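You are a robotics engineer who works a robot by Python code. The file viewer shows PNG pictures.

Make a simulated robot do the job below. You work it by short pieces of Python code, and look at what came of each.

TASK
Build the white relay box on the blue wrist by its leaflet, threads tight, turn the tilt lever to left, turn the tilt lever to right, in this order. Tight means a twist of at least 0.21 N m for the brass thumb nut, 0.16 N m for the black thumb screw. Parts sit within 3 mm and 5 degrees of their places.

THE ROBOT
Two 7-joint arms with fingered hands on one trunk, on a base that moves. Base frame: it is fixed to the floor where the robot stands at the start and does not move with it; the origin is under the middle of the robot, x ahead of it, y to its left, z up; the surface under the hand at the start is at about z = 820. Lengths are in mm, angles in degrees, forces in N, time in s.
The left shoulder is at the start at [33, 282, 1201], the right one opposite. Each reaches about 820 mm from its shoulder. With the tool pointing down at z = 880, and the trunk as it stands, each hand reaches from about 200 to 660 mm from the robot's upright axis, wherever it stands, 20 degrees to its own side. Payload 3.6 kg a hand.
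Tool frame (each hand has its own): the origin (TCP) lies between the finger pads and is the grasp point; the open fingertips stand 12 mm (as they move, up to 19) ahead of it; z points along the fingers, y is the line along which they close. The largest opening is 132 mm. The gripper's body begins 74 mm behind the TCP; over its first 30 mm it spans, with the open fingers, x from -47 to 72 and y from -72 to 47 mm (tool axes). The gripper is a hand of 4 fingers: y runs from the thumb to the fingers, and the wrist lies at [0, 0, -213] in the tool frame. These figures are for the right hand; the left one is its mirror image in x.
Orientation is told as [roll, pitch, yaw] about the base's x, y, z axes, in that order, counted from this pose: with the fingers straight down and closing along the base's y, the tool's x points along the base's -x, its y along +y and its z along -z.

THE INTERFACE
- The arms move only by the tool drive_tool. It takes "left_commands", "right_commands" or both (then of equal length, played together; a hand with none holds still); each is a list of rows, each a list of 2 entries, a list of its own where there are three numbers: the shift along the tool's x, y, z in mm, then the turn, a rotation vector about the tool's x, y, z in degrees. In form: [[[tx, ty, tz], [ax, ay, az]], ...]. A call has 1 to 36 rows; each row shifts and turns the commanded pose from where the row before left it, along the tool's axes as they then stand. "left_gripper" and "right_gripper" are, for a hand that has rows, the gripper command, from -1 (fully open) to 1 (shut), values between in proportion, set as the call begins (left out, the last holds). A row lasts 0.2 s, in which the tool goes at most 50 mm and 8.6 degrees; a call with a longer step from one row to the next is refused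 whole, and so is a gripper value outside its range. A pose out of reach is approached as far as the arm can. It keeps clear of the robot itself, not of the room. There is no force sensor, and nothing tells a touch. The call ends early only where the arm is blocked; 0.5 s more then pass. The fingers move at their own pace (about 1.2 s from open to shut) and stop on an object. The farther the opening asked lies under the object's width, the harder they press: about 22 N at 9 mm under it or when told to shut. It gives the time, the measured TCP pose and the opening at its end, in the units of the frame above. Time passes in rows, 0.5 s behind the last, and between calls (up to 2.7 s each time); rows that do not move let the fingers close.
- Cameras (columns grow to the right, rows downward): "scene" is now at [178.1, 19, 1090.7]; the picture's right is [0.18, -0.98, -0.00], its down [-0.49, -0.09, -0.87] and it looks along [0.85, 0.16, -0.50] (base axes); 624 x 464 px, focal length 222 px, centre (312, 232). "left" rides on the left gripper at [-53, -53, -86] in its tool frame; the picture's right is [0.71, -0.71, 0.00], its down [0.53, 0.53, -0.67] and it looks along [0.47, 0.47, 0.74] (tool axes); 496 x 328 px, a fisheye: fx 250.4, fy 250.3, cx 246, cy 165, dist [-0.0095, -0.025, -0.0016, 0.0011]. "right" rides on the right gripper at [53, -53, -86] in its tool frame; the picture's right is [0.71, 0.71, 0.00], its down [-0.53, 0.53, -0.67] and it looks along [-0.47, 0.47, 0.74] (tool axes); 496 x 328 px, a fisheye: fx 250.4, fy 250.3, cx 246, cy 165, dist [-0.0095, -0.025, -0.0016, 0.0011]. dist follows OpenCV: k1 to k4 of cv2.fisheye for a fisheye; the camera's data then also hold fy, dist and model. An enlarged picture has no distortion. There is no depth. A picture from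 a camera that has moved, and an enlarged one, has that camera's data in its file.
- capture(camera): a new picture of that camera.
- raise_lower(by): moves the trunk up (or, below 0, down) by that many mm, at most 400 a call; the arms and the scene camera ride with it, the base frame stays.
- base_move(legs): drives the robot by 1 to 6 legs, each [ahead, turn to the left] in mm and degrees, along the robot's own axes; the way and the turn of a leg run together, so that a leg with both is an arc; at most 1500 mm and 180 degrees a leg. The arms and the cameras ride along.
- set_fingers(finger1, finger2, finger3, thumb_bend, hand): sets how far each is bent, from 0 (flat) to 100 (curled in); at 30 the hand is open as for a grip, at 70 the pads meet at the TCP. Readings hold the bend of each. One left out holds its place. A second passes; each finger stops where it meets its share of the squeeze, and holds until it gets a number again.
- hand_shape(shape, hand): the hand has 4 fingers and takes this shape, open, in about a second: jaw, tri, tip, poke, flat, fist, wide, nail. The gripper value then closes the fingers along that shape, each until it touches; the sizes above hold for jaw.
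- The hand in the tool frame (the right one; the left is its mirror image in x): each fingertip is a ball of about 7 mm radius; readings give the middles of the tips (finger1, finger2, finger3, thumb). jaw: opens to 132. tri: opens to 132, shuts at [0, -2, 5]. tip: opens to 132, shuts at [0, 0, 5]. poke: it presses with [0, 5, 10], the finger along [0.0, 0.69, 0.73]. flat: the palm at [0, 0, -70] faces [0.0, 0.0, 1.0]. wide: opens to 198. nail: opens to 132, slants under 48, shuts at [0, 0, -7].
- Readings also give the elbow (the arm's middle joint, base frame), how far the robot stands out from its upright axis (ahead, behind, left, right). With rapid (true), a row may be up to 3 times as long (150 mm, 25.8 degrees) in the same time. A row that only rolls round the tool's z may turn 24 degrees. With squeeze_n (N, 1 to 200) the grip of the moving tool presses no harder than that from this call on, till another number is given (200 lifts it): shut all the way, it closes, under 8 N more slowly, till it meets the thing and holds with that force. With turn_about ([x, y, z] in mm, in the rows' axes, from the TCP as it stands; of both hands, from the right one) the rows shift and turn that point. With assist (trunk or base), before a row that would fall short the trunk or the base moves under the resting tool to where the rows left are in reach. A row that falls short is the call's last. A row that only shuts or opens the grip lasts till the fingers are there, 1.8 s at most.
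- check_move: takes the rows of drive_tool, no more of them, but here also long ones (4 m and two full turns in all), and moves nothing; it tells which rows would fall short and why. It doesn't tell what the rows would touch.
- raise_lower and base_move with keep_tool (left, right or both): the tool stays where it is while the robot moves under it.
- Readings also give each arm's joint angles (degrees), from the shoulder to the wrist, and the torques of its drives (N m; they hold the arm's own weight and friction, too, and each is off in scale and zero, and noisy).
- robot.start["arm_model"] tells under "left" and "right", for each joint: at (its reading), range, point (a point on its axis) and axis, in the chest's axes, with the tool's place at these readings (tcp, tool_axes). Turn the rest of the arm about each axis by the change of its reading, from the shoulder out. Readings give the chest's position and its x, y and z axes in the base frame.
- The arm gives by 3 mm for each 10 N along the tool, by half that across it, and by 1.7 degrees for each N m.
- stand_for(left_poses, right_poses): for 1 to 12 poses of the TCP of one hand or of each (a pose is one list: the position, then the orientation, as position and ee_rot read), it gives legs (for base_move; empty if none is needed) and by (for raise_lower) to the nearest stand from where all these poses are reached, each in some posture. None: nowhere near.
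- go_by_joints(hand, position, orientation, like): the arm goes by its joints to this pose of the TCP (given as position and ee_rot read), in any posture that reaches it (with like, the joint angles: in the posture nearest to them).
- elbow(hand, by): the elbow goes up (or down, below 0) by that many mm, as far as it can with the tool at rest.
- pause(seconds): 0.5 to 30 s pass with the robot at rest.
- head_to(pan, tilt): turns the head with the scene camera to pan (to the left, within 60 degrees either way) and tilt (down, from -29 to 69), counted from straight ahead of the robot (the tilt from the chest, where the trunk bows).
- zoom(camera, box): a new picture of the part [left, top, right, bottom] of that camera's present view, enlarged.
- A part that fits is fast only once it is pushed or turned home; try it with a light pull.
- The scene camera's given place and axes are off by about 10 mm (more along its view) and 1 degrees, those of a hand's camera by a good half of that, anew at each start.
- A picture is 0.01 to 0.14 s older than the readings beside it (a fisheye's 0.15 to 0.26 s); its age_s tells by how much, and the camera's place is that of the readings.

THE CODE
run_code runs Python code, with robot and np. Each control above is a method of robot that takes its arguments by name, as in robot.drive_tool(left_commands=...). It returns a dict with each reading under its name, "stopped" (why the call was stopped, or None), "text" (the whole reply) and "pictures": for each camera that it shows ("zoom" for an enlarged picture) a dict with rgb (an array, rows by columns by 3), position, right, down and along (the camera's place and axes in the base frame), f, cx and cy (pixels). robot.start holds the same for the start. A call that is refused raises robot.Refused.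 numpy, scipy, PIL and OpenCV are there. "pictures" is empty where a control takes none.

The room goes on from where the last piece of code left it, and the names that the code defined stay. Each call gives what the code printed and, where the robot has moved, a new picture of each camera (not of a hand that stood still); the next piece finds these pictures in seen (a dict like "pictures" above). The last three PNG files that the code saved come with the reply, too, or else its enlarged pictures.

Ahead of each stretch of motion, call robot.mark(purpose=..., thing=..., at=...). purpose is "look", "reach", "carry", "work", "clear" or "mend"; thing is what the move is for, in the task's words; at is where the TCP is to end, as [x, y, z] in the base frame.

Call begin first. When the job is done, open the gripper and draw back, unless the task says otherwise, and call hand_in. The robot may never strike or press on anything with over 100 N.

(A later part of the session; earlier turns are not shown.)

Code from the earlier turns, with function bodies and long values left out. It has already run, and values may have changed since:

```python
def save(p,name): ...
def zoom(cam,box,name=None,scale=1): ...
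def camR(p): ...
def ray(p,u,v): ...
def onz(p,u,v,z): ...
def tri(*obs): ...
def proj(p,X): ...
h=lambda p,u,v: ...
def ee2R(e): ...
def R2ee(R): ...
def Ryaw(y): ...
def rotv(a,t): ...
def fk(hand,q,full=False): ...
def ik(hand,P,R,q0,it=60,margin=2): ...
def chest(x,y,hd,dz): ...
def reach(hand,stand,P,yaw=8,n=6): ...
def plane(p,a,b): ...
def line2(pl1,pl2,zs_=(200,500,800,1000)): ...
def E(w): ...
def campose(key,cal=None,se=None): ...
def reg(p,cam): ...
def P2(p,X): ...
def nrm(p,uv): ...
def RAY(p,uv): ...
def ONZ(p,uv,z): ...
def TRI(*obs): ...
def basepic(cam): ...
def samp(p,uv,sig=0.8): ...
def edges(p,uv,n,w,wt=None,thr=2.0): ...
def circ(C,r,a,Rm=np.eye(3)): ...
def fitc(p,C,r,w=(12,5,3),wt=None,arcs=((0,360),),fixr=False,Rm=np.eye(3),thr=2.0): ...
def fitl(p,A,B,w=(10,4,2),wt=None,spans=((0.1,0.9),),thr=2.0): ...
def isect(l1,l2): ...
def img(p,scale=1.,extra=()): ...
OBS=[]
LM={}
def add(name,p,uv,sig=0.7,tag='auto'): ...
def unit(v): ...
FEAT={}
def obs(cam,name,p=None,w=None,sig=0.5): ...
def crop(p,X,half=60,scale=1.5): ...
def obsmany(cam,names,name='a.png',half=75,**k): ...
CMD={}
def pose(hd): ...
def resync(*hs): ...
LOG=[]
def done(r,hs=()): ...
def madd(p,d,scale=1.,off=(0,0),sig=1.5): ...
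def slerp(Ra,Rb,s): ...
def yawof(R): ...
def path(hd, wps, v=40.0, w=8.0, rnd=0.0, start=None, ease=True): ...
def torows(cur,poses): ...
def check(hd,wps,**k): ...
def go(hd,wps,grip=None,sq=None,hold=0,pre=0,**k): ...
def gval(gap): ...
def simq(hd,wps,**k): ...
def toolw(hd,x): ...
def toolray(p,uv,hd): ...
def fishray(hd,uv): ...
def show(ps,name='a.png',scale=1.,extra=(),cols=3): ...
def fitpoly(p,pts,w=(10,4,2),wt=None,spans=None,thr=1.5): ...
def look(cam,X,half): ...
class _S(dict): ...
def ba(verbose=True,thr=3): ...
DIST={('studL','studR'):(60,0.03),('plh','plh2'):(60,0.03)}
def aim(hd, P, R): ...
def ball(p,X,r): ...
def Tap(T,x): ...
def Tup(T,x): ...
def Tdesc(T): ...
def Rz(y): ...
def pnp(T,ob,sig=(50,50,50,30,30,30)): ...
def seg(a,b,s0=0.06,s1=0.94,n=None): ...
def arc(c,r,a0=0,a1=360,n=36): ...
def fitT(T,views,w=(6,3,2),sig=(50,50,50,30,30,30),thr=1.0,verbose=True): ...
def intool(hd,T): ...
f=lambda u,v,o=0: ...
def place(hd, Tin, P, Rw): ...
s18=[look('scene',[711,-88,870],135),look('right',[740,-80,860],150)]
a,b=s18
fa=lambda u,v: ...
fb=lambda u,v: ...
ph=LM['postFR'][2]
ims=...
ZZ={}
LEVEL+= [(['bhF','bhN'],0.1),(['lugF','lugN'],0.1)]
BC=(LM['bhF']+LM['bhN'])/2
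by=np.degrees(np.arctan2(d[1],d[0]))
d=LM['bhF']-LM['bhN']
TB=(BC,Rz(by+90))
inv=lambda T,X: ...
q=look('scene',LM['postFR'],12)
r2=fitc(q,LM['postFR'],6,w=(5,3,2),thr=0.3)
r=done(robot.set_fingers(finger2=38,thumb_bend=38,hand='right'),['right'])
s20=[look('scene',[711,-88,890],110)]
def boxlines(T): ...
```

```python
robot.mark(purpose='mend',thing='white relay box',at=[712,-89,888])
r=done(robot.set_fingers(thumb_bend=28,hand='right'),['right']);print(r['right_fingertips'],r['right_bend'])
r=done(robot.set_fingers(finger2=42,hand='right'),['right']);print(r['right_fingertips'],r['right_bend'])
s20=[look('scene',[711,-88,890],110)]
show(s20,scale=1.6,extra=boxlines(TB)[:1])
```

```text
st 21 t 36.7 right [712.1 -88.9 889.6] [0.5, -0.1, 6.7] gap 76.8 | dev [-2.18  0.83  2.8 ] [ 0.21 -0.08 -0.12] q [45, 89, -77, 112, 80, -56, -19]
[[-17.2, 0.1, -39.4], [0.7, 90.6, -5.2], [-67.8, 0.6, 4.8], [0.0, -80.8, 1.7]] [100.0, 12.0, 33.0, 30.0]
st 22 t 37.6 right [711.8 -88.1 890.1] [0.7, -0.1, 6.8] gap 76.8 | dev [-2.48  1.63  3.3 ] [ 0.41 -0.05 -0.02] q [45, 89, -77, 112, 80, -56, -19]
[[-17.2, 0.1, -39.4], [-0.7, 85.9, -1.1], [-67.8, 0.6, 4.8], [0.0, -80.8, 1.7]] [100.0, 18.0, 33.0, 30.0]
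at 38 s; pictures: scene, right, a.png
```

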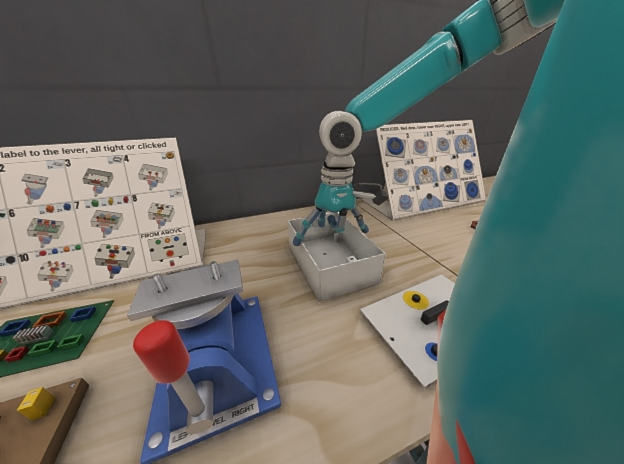

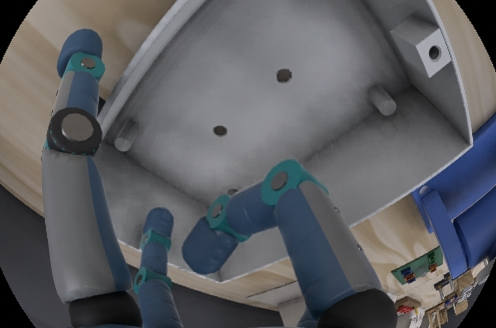

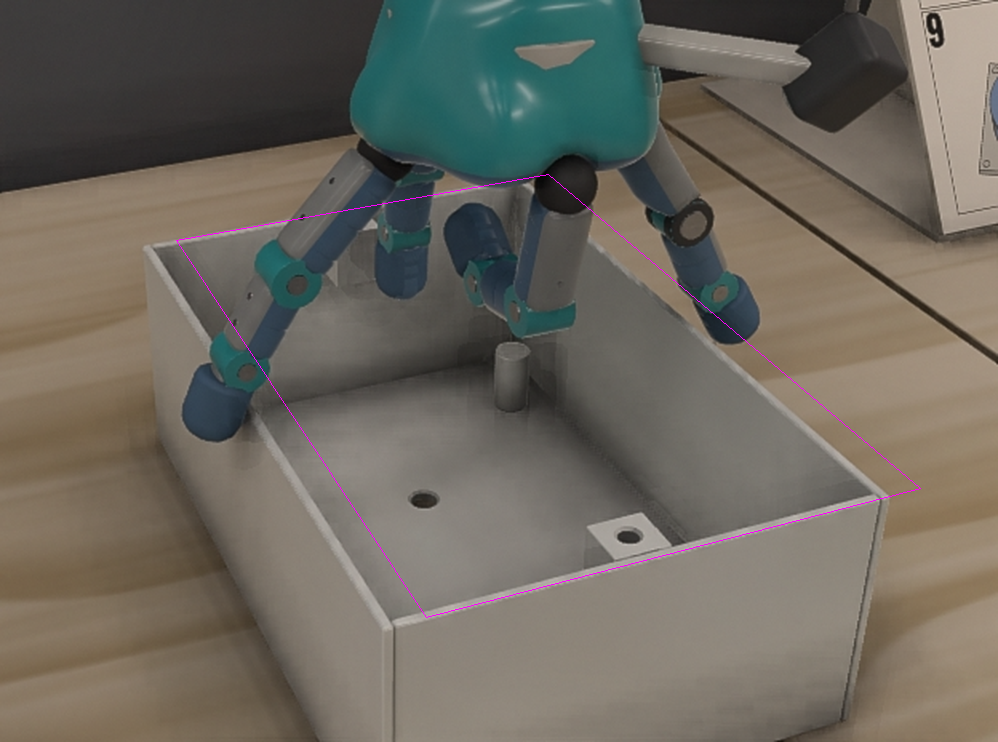

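```python
P,R=CMD['right'];Vb=Rz(by)[:,1]
r=go('right',[(P+9.5*Vb-[0,0,1.5],R)],v=3,hold=0);print(r['right_fingertips'],r['right_bend'])
r=done(robot.set_fingers(thumb_bend=44,hand='right'),['right']);print(r['right_fingertips'],r['right_bend'])
s20=[look('scene',[711,-80,890],110)]
show(s20,scale=1.6,extra=boxlines(TB)[:1])
```

```text
st 23 t 39.1 right [713.6 -80.6 888.4] [0.4, -0.2, 6.9] gap 77.5 | dev [ 0.44 -0.31  3.1 ] [ 0.12 -0.19  0.08] q [46, 87, -77, 111, 79, -57, -18]
[[-17.2, 0.1, -39.4], [-0.5, 78.9, 3.1], [-67.8, 0.6, 4.8], [-0.6, -81.9, 1.1]] [100.0, 24.0, 33.0, 31.0]
st 24 t 40.3 right [714.4 -82.8 889. ] [0.1, -0.2, 6.8] gap 74.3 | dev [ 1.24 -2.51  3.7 ] [-0.17 -0.22 -0.02] q [46, 88, -77, 111, 79, -57, -18]
[[-17.2, 0.1, -39.4], [0.3, 79.2, 2.4], [-67.8, 0.6, 4.8], [0.3, -76.8, 1.3]] [100.0, 23.0, 33.0, 34.0]
at 40 s; pictures: scene, right, a.png
```

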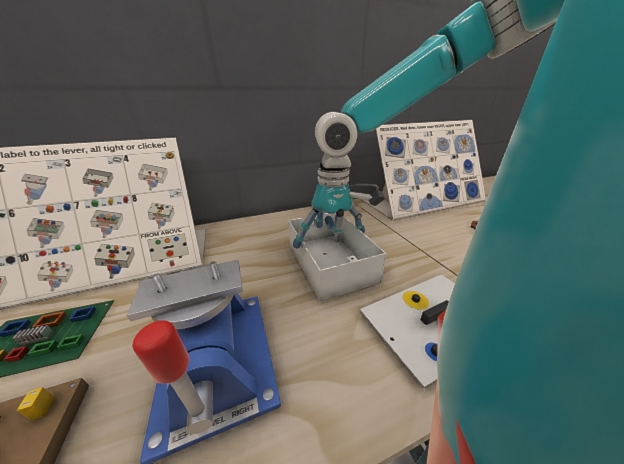

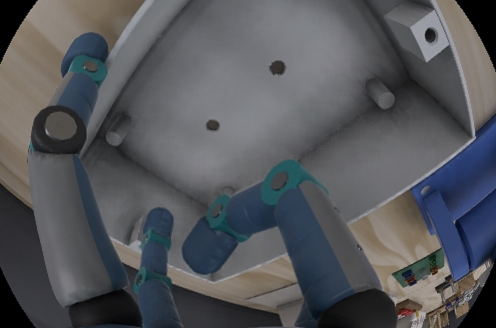

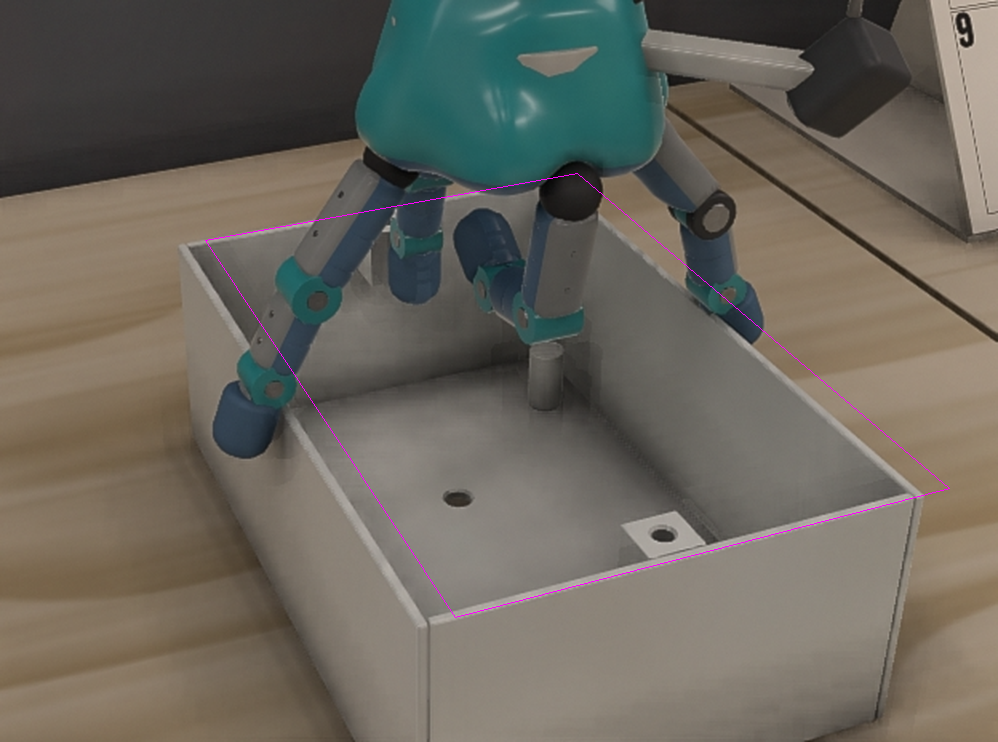

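```python
robot.mark(purpose='carry',thing='white relay box',at=[541,155,1031])
P,R=CMD['right']
r=go('right',[(P+[0,0,15],R)],v=4,hold=1);print(r['right_fingertips'],r['right_bend'],r['right_joint torques'])
s25=[look('scene',[711,-80,885],135),look('right',[740,-70,860],130)]
show(s25,scale=1.3,extra=boxlines(TB)[:2])
```

```text
st 25 t 41.7 right [712.3 -82.  901.5] [0.4, -0.1, 6.8] gap 72.3 | dev [-0.86 -1.71  1.2 ] [ 0.11 -0.09 -0.02] q [46, 89, -76, 113, 80, -58, -18]
[[-17.2, 0.1, -39.4], [0.1, 74.5, 4.6], [-67.8, 0.6, 4.8], [0.6, -73.6, 4.3]] [100.0, 27.0, 33.0, 34.0] [8.92, 8.1, 4.74, -0.47, -0.14, 0.04, -0.07]
at 42 s; pictures: scene, right, a.png
```

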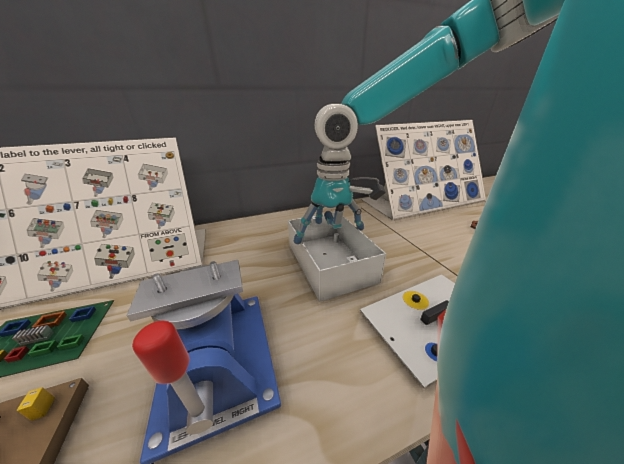

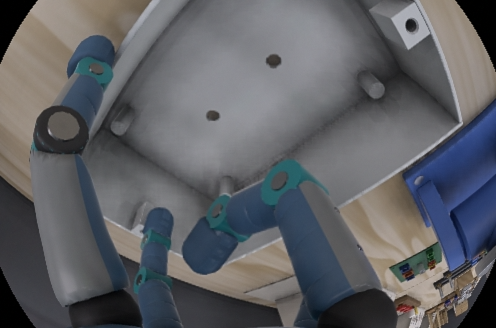

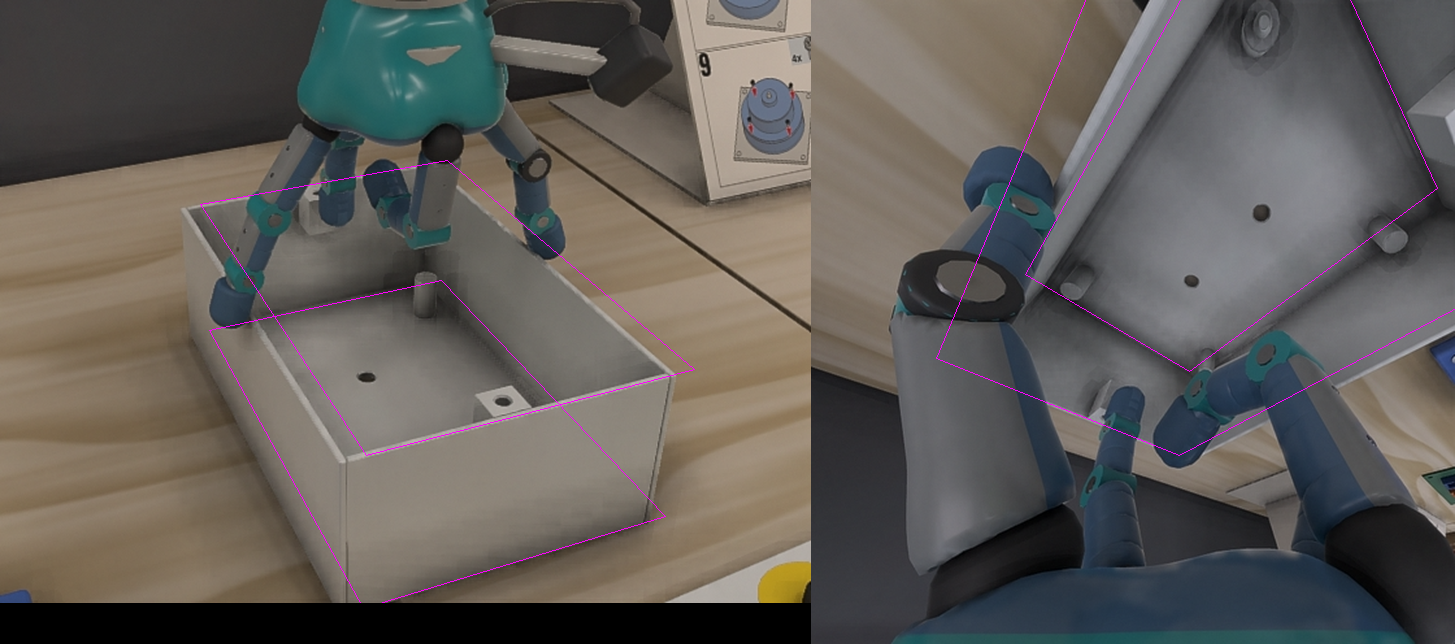

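```python
robot.mark(purpose='mend',thing='white relay box',at=[711,-78,887])
r=done(robot.set_fingers(finger2=22,thumb_bend=24,finger1=45,hand='right'),['right']);print(r['right_fingertips'],r['right_bend'])
P,R=CMD['right']
r=go('right',[(P+[0,0,20],R)],v=10);print(r['right_fingertips'],r['right_bend'])
r=done(robot.hand_shape(shape='jaw',hand='right'),['right']);print(r['right_fingertips'],r['right_bend'])
s28=[look('scene',[711,-80,870],135),look('right',[735,-75,840],110)]
def boxcurves(which):
    c={'h1':arc([0,30,0],4.55),'h2':arc([0,-30,0],4.55),
       'rN':seg([-69,104,71.8],[69,104,71.8]),'rF':seg([-69,-104,71.8],[69,-104,71.8]),'rB':seg([69,104,71.8],[69,-104,71.8]),'rL':seg([-69,104,71.8],[-69,-104,71.8])}
    return [c[k] for k in which]
a,b=s28
T=(TB[0]+10*Vb,TB[1])
hs=[fitc(b,Tap(T,[0,y,0]),4.55,w=(14,5,2),wt=(.33,.33,.33)) for y in(30,-30)];print([(x['C'],x['r'],x['q']) for x in hs])
TB=((hs[0]['C']+hs[1]['C'])/2,TB[1]);d=hs[1]['C']-hs[0]['C'];print(TB[0],np.degrees(np.arctan2(d[1],d[0])))
show(s28,scale=1.2,extra=boxlines(TB))
```

```text
st 26 t 42.9 right [713.9 -81.5 901.7] [0.4, -0.1, 6.8] gap 66.7 | dev [ 0.74 -1.21  1.4 ] [ 0.11 -0.09 -0.02] q [46, 89, -76, 113, 80, -58, -18]
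[[2.6, -0.3, -9.9], [0.1, 80.9, 0.4], [-67.8, 0.6, 4.8], [0.4, -80.5, 0.9]] [78.0, 22.0, 33.0, 31.0]
st 27 t 44.0 right [712.4 -80.9 920.6] [0.4, -0.1, 6.8] gap 73.2 | dev [-0.76 -0.61  0.3 ] [ 0.11 -0.09 -0.02] q [48, 91, -75, 115, 82, -60, -18]
[[39.5, 0.0, 6.1], [0.1, 80.9, 0.4], [-67.8, 0.6, 4.8], [-0.1, -77.7, 2.0]] [50.0, 22.0, 33.0, 30.0]
st 28 t 44.9 right [712.7 -81.1 921. ] [0.4, -0.1, 6.8] gap 131.5 | dev [-0.46 -0.81  0.7 ] [ 0.11 -0.09 -0.02] q [48, 91, -75, 115, 83, -60, -18]
[[72.6, 0.2, 4.8], [0.1, 73.6, 5.2], [-73.5, -0.1, 5.3], [-0.1, -72.2, 5.4]] [30.0, 29.0, 30.0, 30.0]
[(array([681.68, -82.22, 823.9 ]), np.float64(4.5390241069260995), 1.0), (array([741.4 , -74.96, 823.9 ]), np.float64(4.65165676529755), 1.0)]
[711.54 -78.59 823.9 ] 6.924770442147878
at 45 s; pictures: scene, right, a.png
```

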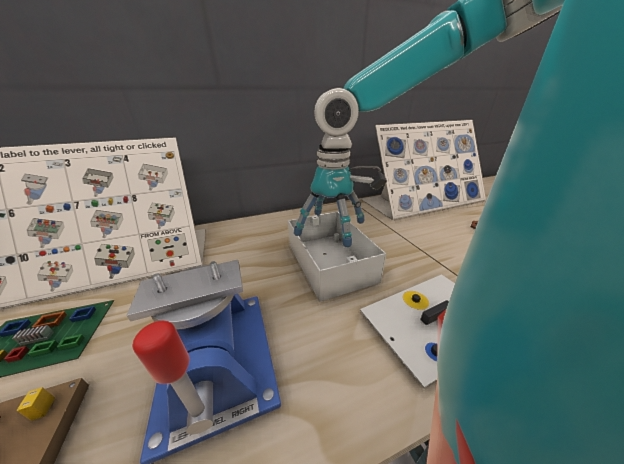

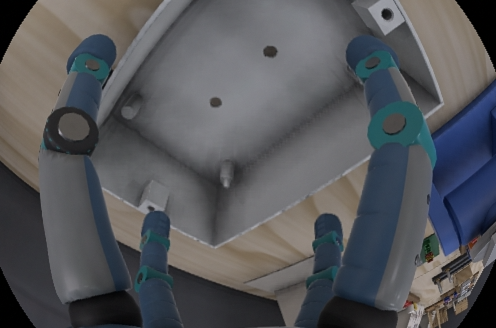

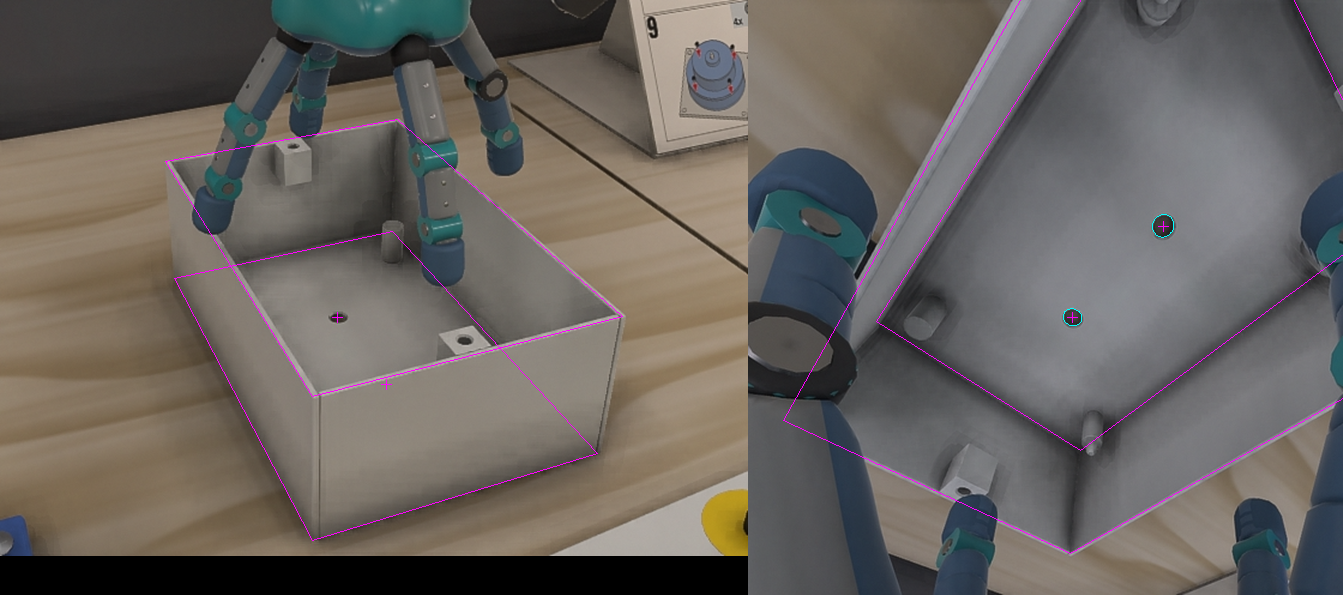

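```python
robot.mark(purpose='reach',thing='white relay box',at=[711.5,-78.6,887])
Pt,Rt=aim('right',[711.5,-78.6,886],6.9)
r=go('right',[(Pt+[0,0,28],Rt,3),(Pt,Rt,10)],grip=gval(88));print(r['right_fingertips'],r['right_bend'])
r=go('right',[],grip=gval(122),hold=3);print(r['right_fingertips'],r['right_bend'])
s30=[look('scene',[711,-80,890],100)]
show(s30,scale=1.4,extra=boxlines(TB)[:1])
```

```text
st 29 t 47.1 right [710.9 -79.5 887.7] [-0.1, 0.1, 6.8] gap 87.7 | dev [-1.06 -1.71  2.4 ] [-0.    0.   -0.12] q [46, 87, -76, 111, 79, -58, -17]
[[51.4, 0.0, 6.0], [0.0, 49.4, 6.3], [-50.7, 0.0, 5.4], [0.3, -50.0, 5.0]] [43.0, 44.0, 44.0, 44.0]
st 30 t 49.0 right [711.9 -75.9 887.9] [0.2, 0.1, 6.8] gap 118.0 | dev [-0.06  1.89  2.6 ] [ 0.3   0.04 -0.12] q [46, 87, -76, 111, 79, -58, -17]
[[66.8, 0.2, 5.9], [0.5, 58.6, 8.0], [-66.7, -0.4, 5.1], [-0.1, -59.4, 6.7]] [33.0, 38.0, 33.0, 36.0]
at 49 s; pictures: scene, right, a.png
```

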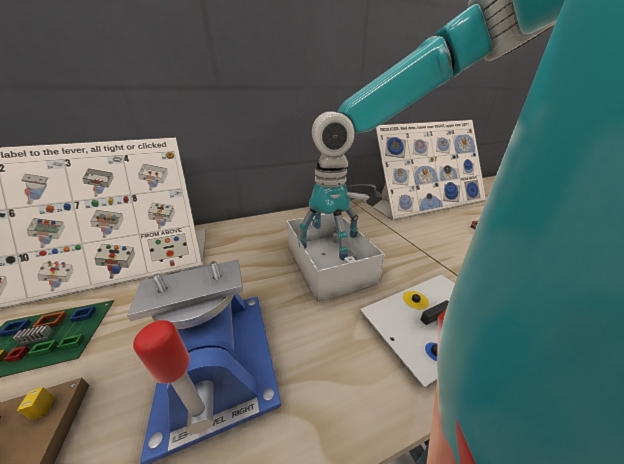

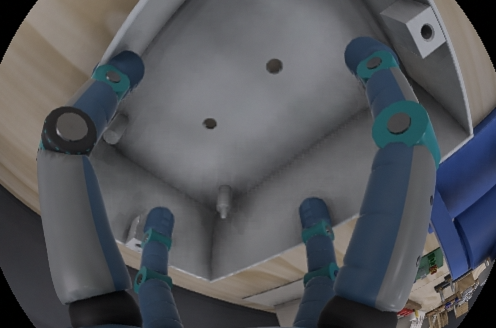

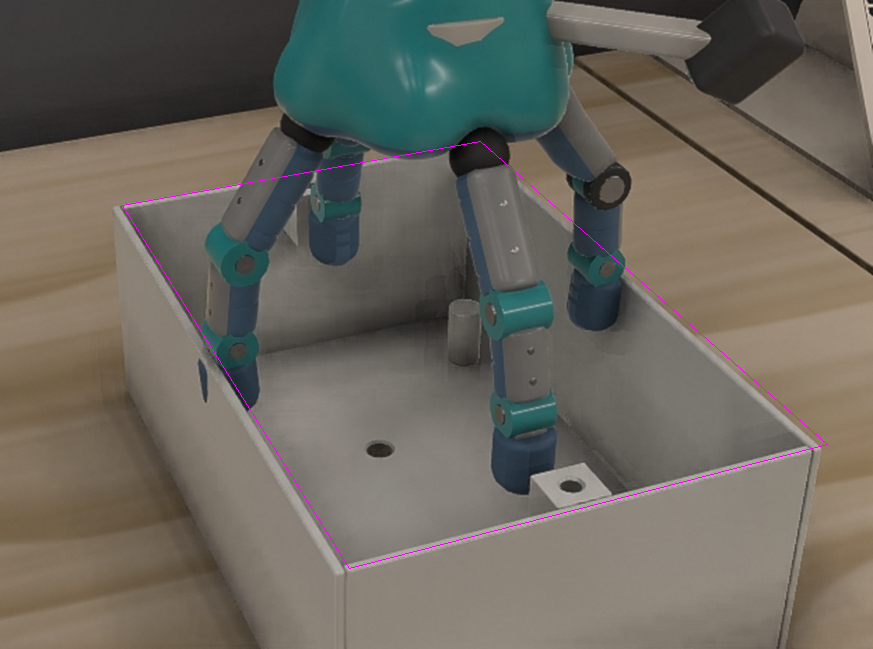

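```python
robot.mark(purpose='carry',thing='white relay box',at=[541,155,1030])
P,R=CMD['right']
r=go('right',[(P+[0,0,22],R)],v=6,hold=1);print(r['right_fingertips'],r['right_bend'],r['right_joint torques'])
s31=[look('scene',[711,-80,885],135),look('right',[735,-75,860],110)]
show(s31,scale=1.2,extra=boxlines((TB[0]+[0,2,20],TB[1])))
```

```text
st 31 t 50.7 right [712.3 -77.3 908.4] [-0.3, 0.1, 6.9] gap 123.5 | dev [0.34 0.49 1.1 ] [-0.2  -0.02 -0.02] q [47, 89, -75, 113, 81, -60, -18]
[[66.8, 0.2, 5.9], [-0.6, 60.9, 11.7], [-66.7, -0.4, 5.1], [0.3, -63.2, 5.9]] [33.0, 36.0, 33.0, 34.0] [8.79, 8.56, 5.29, -0.27, 0.01, -0.06, -0.12]
at 51 s; pictures: scene, right, a.png
```

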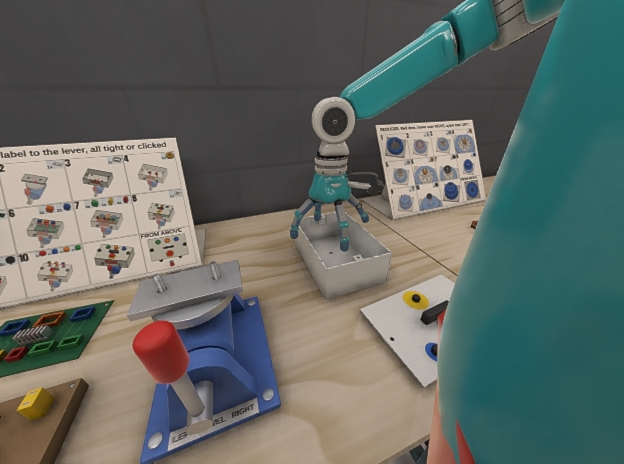

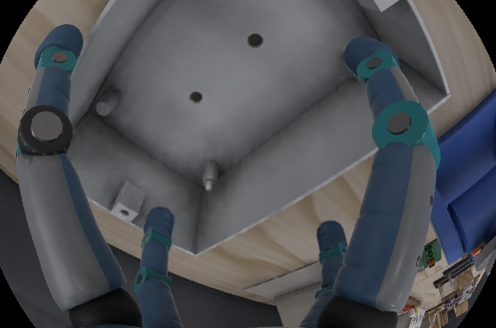

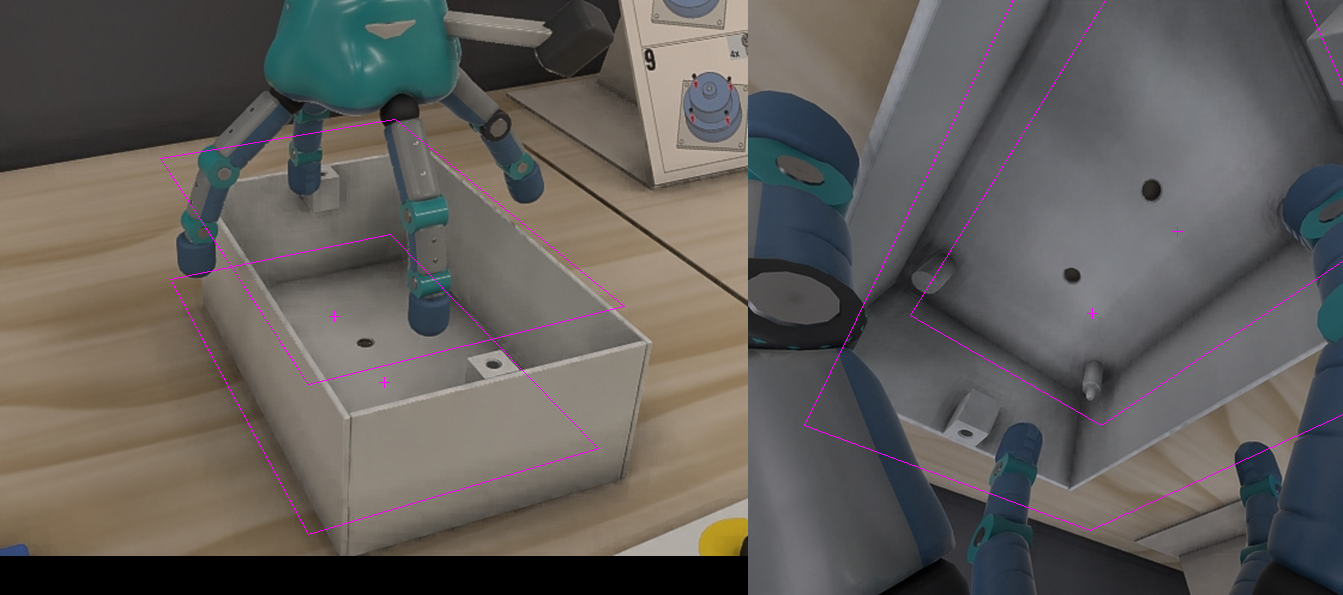

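```python
for i,l in enumerate(LOG):
    if i+1>=18: print(i+1,l['time_s'],l['right_position'],l['right_joint torques'],l['right_finger_gap'])
r=done(robot.pause(seconds=0.5),['right']);print(r['right_fingertips'],r['right_bend'],r['right_joint torques'])
b=look('right',[735,-85,830],80)
```

```text
18 32.2 [709.1, -88.0, 966.2] [7.94, 6.99, 4.65, -0.4, -0.12, -0.2, -0.07] 81.6
19 33.6 [713.1, -88.8, 889.0] [7.58, 8.07, 4.27, -0.44, -0.08, -0.01, -0.12] 81.6
20 34.7 [711.6, -88.6, 889.7] [8.73, 6.78, 4.59, -0.21, 0.05, 0.41, -0.05] 62.8
21 36.7 [712.1, -88.9, 889.6] [7.3, 7.7, 3.39, -0.37, -0.2, -0.5, -0.02] 76.8
22 37.6 [711.8, -88.1, 890.1] [6.19, 8.48, 2.79, -0.99, -0.25, -0.65, -0.07] 76.8
23 39.1 [713.6, -80.6, 888.4] [7.49, 8.21, 3.44, -0.69, -0.06, -0.45, -0.11] 77.5
24 40.3 [714.4, -82.8, 889.0] [7.53, 6.46, 3.95, -0.2, 0.09, 0.3, -0.09] 74.3
25 41.7 [712.3, -82.0, 901.5] [8.92, 8.1, 4.74, -0.47, -0.14, 0.04, -0.07] 72.3
26 42.9 [713.9, -81.5, 901.7] [7.81, 7.69, 4.31, -0.28, -0.03, -0.11, -0.11] 66.7
27 44.0 [712.4, -80.9, 920.6] [8.44, 7.61, 4.45, -0.53, 0.07, -0.19, -0.07] 73.2
28 44.9 [712.7, -81.1, 921.0] [7.84, 7.5, 4.42, -0.57, -0.03, -0.09, -0.09] 131.5
29 47.1 [710.9, -79.5, 887.7] [8.33, 7.93, 4.3, 0.01, -0.02, -0.03, -0.08] 87.7
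30 49.0 [711.9, -75.9, 887.9] [6.95, 7.69, 2.96, -0.68, -0.23, -0.46, -0.12] 118.0
31 50.7 [712.3, -77.3, 908.4] [8.79, 8.56, 5.29, -0.27, 0.01, -0.06, -0.12] 123.5
st 32 t 51.9 right [713.8 -77.7 910. ] [-0.2, 0.1, 6.9] gap 123.4 | dev [1.84 0.09 2.7 ] [-0.1  -0.01 -0.02] q [47, 89, -75, 113, 81, -60, -18]
[[66.8, 0.2, 5.9], [-0.2, 68.8, 4.7], [-66.7, -0.4, 5.1], [0.3, -68.0, 5.2]] [33.0, 33.0, 33.0, 33.0] [8.03, 7.04, 4.15, -0.23, -0.04, -0.12, -0.11]
at 52 s; pictures: scene, 252_zoom.png
```

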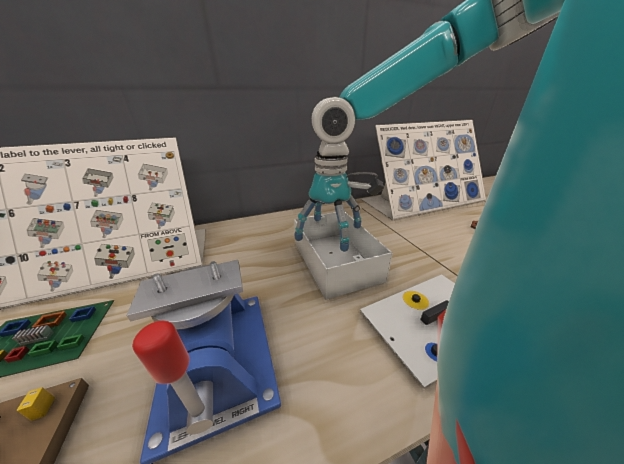

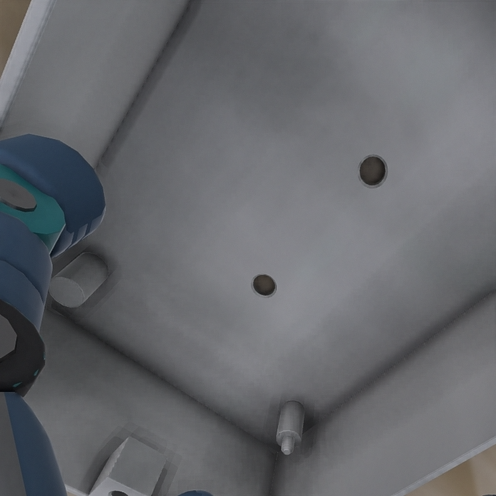

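```python
c=[ONZ(b,uv,823.9) for uv in((372,171),(264,285))]
hs=[fitc(b,x,4.55,w=(6,3,2),wt=(.33,.33,.33)) for x in c];d=hs[1]['C']-hs[0]['C'];by=np.degrees(np.arctan2(d[1],d[0]))
TB=((hs[0]['C']+hs[1]['C'])/2,Rz(by+90));print(TB[0],by,np.linalg.norm(d))
robot.mark(purpose='mend',thing='white relay box',at=[TB[0][0],TB[0][1],890])
r=go('right',[aim('right',[TB[0][0],TB[0][1],922],by)],v=10)
r=done(robot.hand_shape(shape='wide',hand='right'),['right']);print(r['right_fingertips'],r['right_bend'])
r=go('right',[aim('right',[TB[0][0],TB[0][1],910],by)],v=2,grip=1-2*145/198,hold=1);print(r['right_fingertips'],r['right_bend'])
s35=[look('scene',[711,-85,890],120),look('right',[735,-85,860],110)]
show(s35,scale=1.2,extra=boxlines(TB))
```

```text
[711.17 -94.25 823.9 ] 5.824150701719246 59.48563677954748
st 33 t 53.1 right [710.2 -94.8 921.4] [0.1, -0.2, 5.9] gap 122.1 | dev [ 0.88 -0.46  2.1 ] [ 0.02 -0.2   0.05] q [46, 93, -74, 116, 83, -59, -19]
st 34 t 54.0 right [709.6 -94.1 922.3] [0.1, -0.1, 6.0] gap 194.4 | dev [0.28 0.24 3.  ] [ 0.01 -0.1   0.15] q [46, 93, -74, 116, 83, -59, -18]
[[103.5, 0.0, -15.9], [-0.2, 103.8, -15.8], [-102.4, -0.5, -16.1], [-0.4, -104.0, -18.6]] [0.0, 0.0, 0.0, 2.0]
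st 35 t 57.9 right [713.1 -93.1 909.8] [0.1, -0.1, 5.9] gap 144.7 | dev [2.21 1.38 2.8 ] [ 0.12 -0.19  0.23] q [45, 91, -75, 114, 81, -58, -18]
[[79.0, 0.1, 1.9], [-0.2, 80.0, 1.0], [-78.9, -0.1, 1.7], [0.8, -79.4, 1.1]] [25.0, 24.0, 24.0, 20.0]
at 58 s; pictures: scene, right, a.png
```

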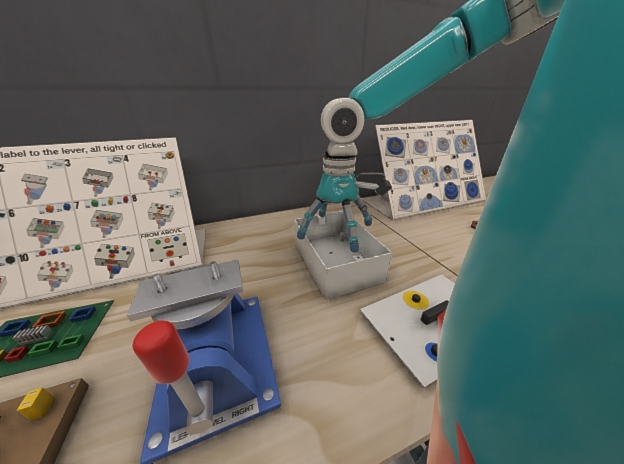

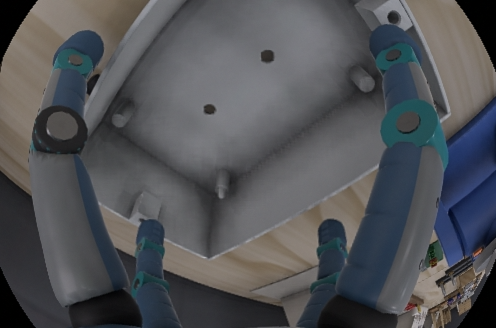

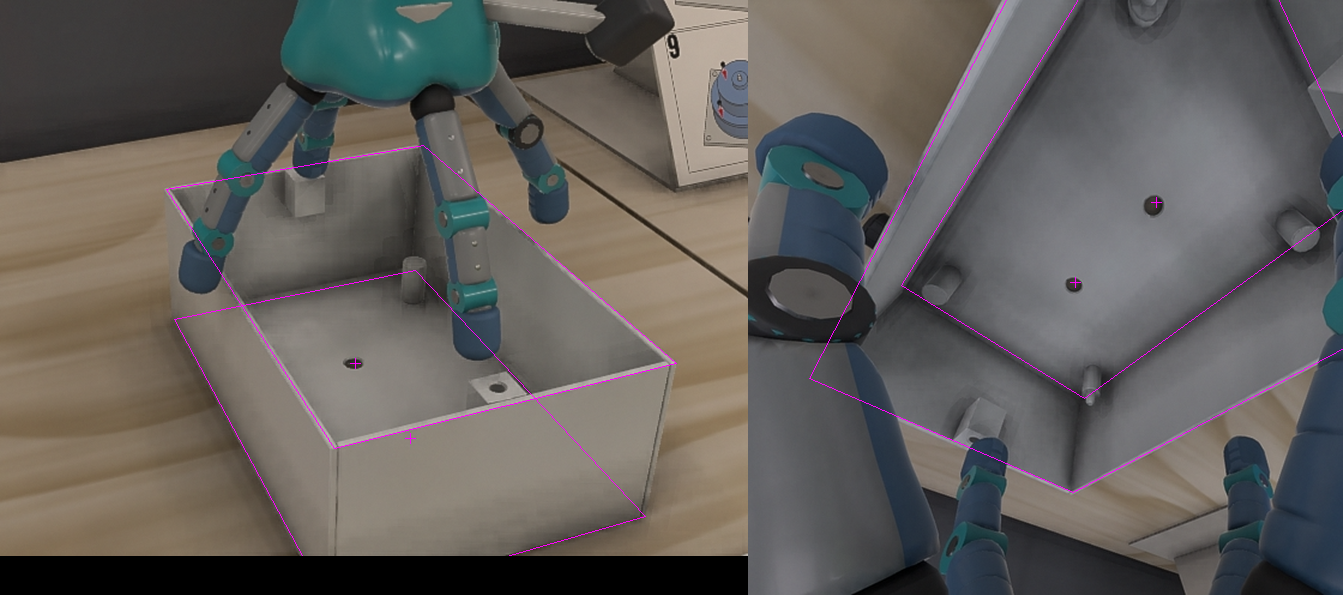

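```python
b=s35[1];hs=[fitc(b,Tap(TB,[0,y,0]),4.55,w=(8,3,2),wt=(.33,.33,.33)) for y in(30,-30)];TB=((hs[0]['C']+hs[1]['C'])/2,TB[1]);print(TB[0])
robot.mark(purpose='reach',thing='white relay box',at=[712,-94,889])
r=go('right',[aim('right',[TB[0][0],TB[0][1],889.5],by)],v=7);print(r['right_fingertips'],r['right_joint torques'])
r=go('right',[],grip=1-2*105/198,hold=1);print(r['right_fingertips'],r['right_joint torques'])
robot.mark(purpose='carry',thing='white relay box',at=[541,155,1031])
P,R=CMD['right']
r=go('right',[(P+[0,0,9],R)],v=3,hold=2);print(r['right_fingertips'],r['right_bend'],r['right_joint torques'])
s38=[look('scene',[711,-85,880],135)]
show(s38,scale=1.5,extra=boxlines(TB))
```

```text
[713.15 -94.25 823.9 ]
st 36 t 59.0 right [710.9 -94.4 888.4] [0.0, 0.0, 5.5] gap 144.6 | dev [-0.04  1.23  1.7 ] [ 0.12 -0.19 -0.1 ] q [44, 89, -76, 112, 79, -56, -18]
[[79.0, 0.1, 1.9], [-0.3, 79.3, 2.4], [-78.9, -0.6, 1.0], [0.8, -79.4, 1.1]] [7.48, 7.93, 4.08, -0.24, -0.07, -0.06, -0.05]
st 37 t 59.9 right [711.2 -95.9 889.1] [0.0, -0.1, 5.4] gap 123.7 | dev [ 0.26 -0.27  2.4 ] [ 0.13 -0.29 -0.19] q [44, 89, -76, 112, 79, -57, -18]
[[49.7, -0.8, 8.9], [0.2, 74.5, 3.3], [-49.0, 0.1, 8.7], [0.4, -76.5, 2.5]] [7.99, 7.72, 3.98, 0.04, 0.12, 0.06, -0.11]
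st 38 t 61.6 right [712.  -96.2 897.5] [-0.1, 0.0, 5.4] gap 97.3 | dev [ 1.06 -0.57  1.8 ] [ 0.02 -0.2  -0.19] q [44, 90, -75, 113, 80, -57, -18]
[[38.8, -0.8, 7.9], [0.2, 76.2, 4.7], [-38.8, 0.3, 7.0], [-0.3, -74.9, 4.1]] [50.0, 27.0, 50.0, 33.0] [8.66, 7.73, 4.83, -0.41, -0.11, 0.01, -0.06]
at 62 s; pictures: scene, right, a.png
```

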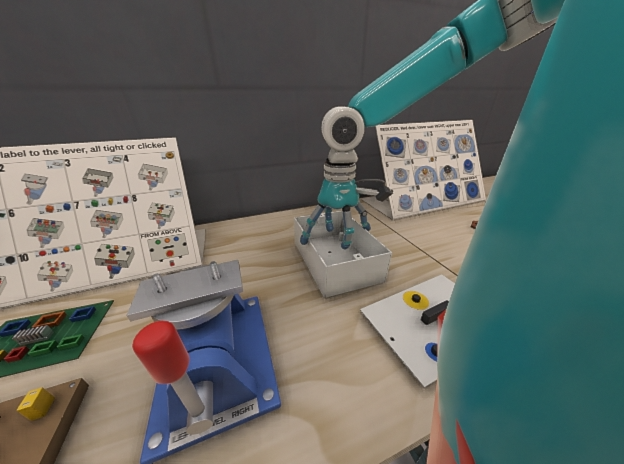

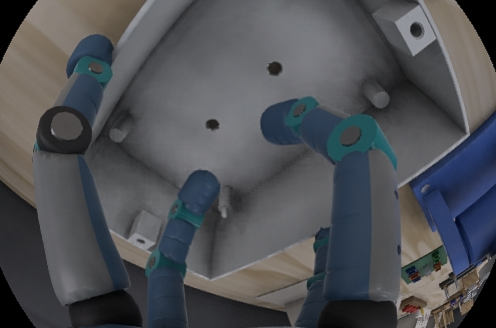

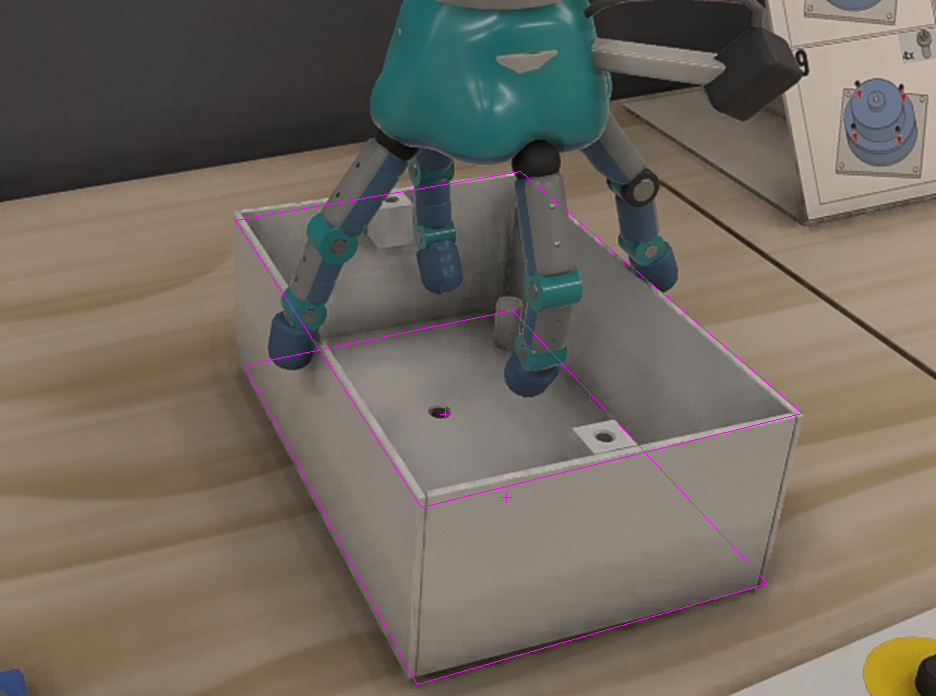

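```python
robot.mark(purpose='mend',thing='white relay box',at=[712,-94,889])
Pt,Rt=aim('right',[TB[0][0],TB[0][1]-0.5,889],by)
r=go('right',[(Pt,Rt)],v=2,grip=1-2*146/198);print(r['right_fingertips'],r['right_joint torques'])
r=done(robot.set_fingers(finger2=45,thumb_bend=48,hand='right'),['right']);print(r['right_fingertips'],r['right_bend'],r['right_joint torques'])
s40=[look('scene',[711,-85,890],100)]
show(s40,scale=1.5,extra=boxlines(TB)[:1])
```

```text
st 39 t 63.3 right [712.8 -94.7 888.2] [0.0, 0.0, 6.0] gap 150.7 | dev [ 0.71 -0.52  1.  ] [ 0.02 -0.2  -0.02] q [44, 89, -76, 112, 80, -57, -19]
[[80.5, 1.0, 1.2], [0.0, 86.9, -4.4], [-78.5, -0.8, 0.8], [-0.1, -80.5, 1.3]] [7.55, 8.32, 4.21, -0.24, -0.02, -0.11, -0.08]
st 40 t 64.4 right [713.9 -94.7 890.4] [-0.3, 0.0, 5.8] gap 95.1 | dev [ 1.81 -0.52  3.2 ] [-0.28 -0.23 -0.22] q [44, 89, -76, 112, 80, -57, -18]
[[80.5, 1.0, 1.2], [0.2, 76.4, 3.2], [-78.5, -0.8, 0.8], [0.1, -74.2, 4.3]] [24.0, 27.0, 24.0, 15.0] [7.96, 6.69, 3.89, -0.2, 0.03, 0.07, -0.05]
at 64 s; pictures: scene, right, a.png
```

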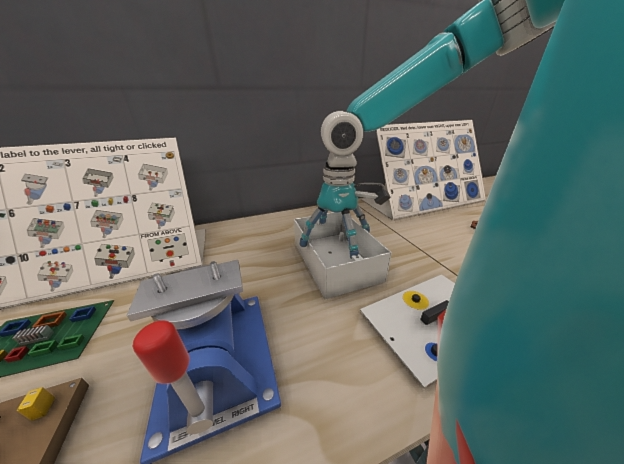

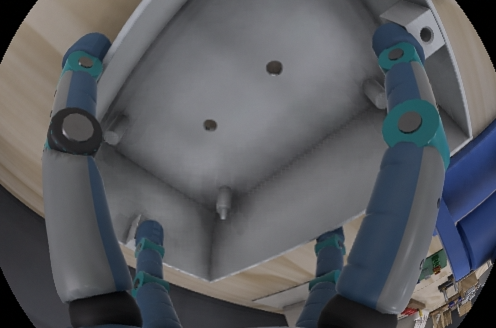

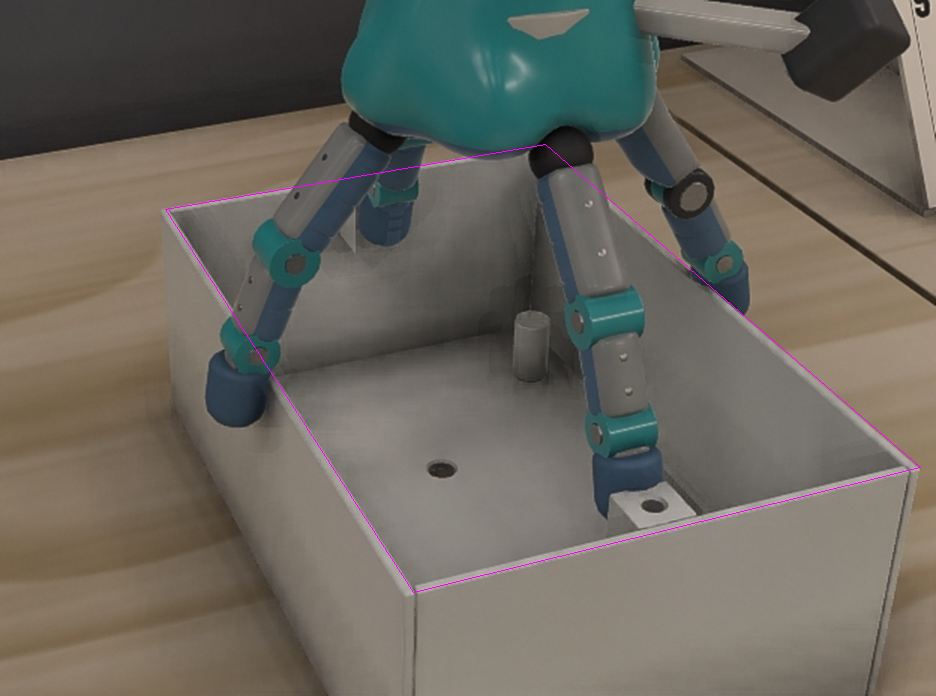

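```python
robot.mark(purpose='carry',thing='white relay box',at=[541,155,1031])
P,R=CMD['right']
r=go('right',[(P+[0,0,12],R)],v=4,hold=2);print(r['right_fingertips'],r['right_bend'],r['right_joint torques'])
s41=[look('scene',[711,-85,880],135)]
show(s41,scale=1.5,extra=boxlines(TB))
```

```text
st 41 t 65.7 right [711.7 -93.2 900.5] [0.0, 0.0, 6.0] gap 93.7 | dev [-0.39  0.98  1.3 ] [ 0.02 -0.2  -0.02] q [44, 90, -75, 113, 81, -58, -18]
[[80.5, 1.0, 1.2], [0.3, 77.3, 2.1], [-78.5, -0.8, 0.8], [-0.4, -74.2, 5.2]] [24.0, 26.0, 24.0, 16.0] [9.13, 8.78, 5.2, -0.31, -0.03, -0.07, -0.08]
at 66 s; pictures: scene, right, a.png
```

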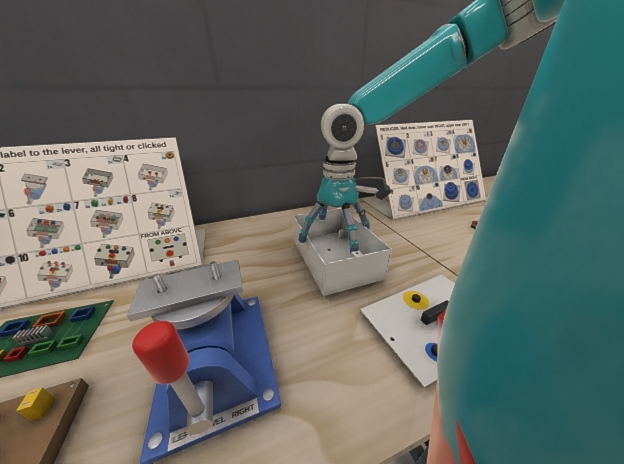

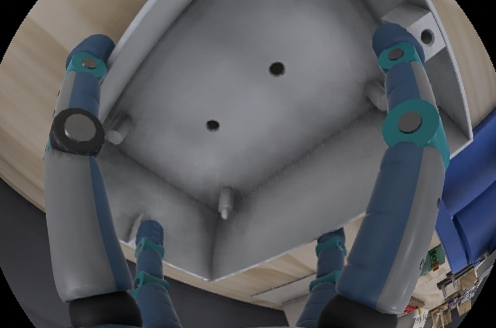

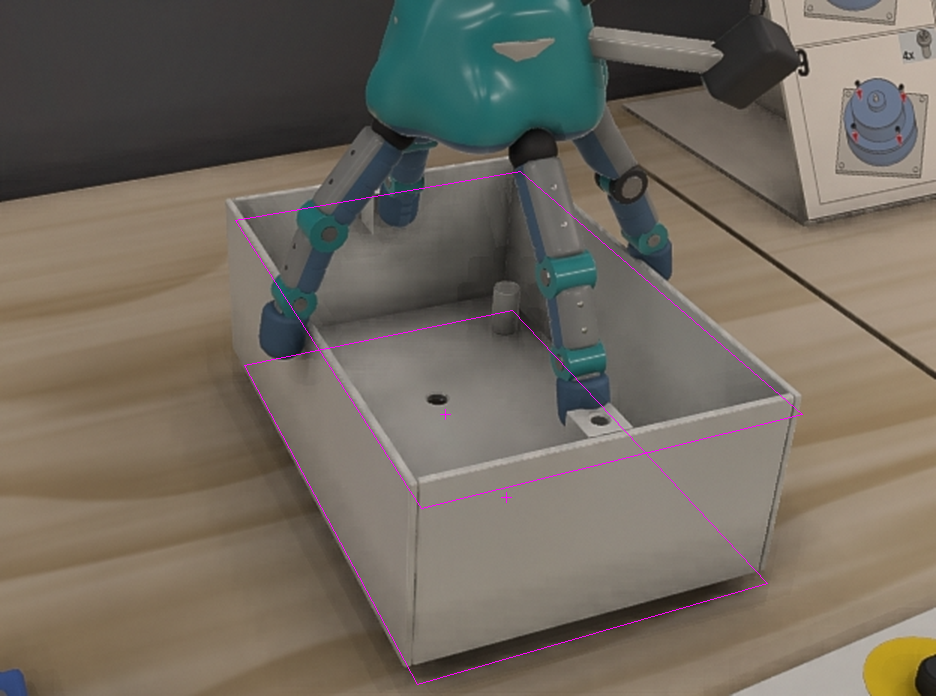

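```python
def fitbox(T,b=None,a=None,w=(8,4,2)):
    b=b or look('right',Tap(T,[0,0,10]),115)
    H=(.33,.33,.33)
    cb=[arc([0,30,0],4.55)+((-.33,-.33,-.33),),arc([0,-30,0],4.55)+((-.33,-.33,-.33),)]
    cb=[c[:2] for c in cb]+[seg([69,104,71.8],[69,-104,71.8],0.05,0.35),seg([69,104,71.8],[69,-104,71.8],0.62,0.95),seg([69,-104,71.8],[-69,-104,71.8],0.05,0.3)]
    views=[(b,cb)]
    if a is not None: views.append(a)
    return fitT(T,views,w=w),b
a=s41[0]
ca=[seg([69,104,-3.6],[-69,104,-3.6]),seg([69,104,-3.6],[69,-104,-3.6]),seg([69,104,71.8],[-69,104,71.8]),seg([69,-104,71.8],[69,-104,-3.6]),seg([-69,104,71.8],[-69,104,-3.6])]
T0=(TB[0]+[0,1.5,9.5],TB[1])
T,b=fitbox(T0,a=(a,ca),w=(10,5,3,2));TBin=intool('right',T);print('in tool',Tdesc(TBin))
show([a,b],scale=1.1)
P,R=CMD['right']
r=go('right',[(P+[0,0,30],R)],v=8,hold=2);print(r['right_fingertips'])
Tw=(toolw('right',TBin[0]),pose('right')[1]@TBin[1]);a=look('scene',Tap(Tw,[0,0,45]),135)
T,b=fitbox(Tw,a=(a,ca),w=(6,3,2));print('in tool',Tdesc(intool('right',T)))
```

```text
fit [711.46 -89.16 833.57   0.91  -0.53  95.68] sd [0.3  0.19 0.28 0.32 0.11 0.16] inl [0.7, 1.0, 0.0, 1.0, 1.0, 0.0, 0.9, 0.9, 1.0, 0.1]
in tool [  -0.18    4.04   66.93 -179.09    0.53   90.32]
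st 42 t 67.3 right [712.5 -93.6 930.8] [0.0, 0.0, 5.9] gap 93.7 | dev [0.41 0.58 1.6 ] [ 0.02 -0.2  -0.12] q [46, 94, -73, 116, 84, -60, -20]
[[80.5, 1.0, 1.2], [0.3, 77.3, 2.1], [-78.5, -0.8, 0.8], [-0.4, -74.2, 5.2]]
fit [712.96 -89.02 865.55   0.16  -0.71  95.56] sd [0.28 0.16 0.23 0.26 0.1  0.13] inl [0.5, 0.8, 0.1, 0.8, 1.0, 0.0, 1.0, 1.0, 1.0, 0.7]
in tool [  -0.93    4.51   65.25 -179.84    0.71   90.34]
at 67 s; pictures: scene, right, a.png
```

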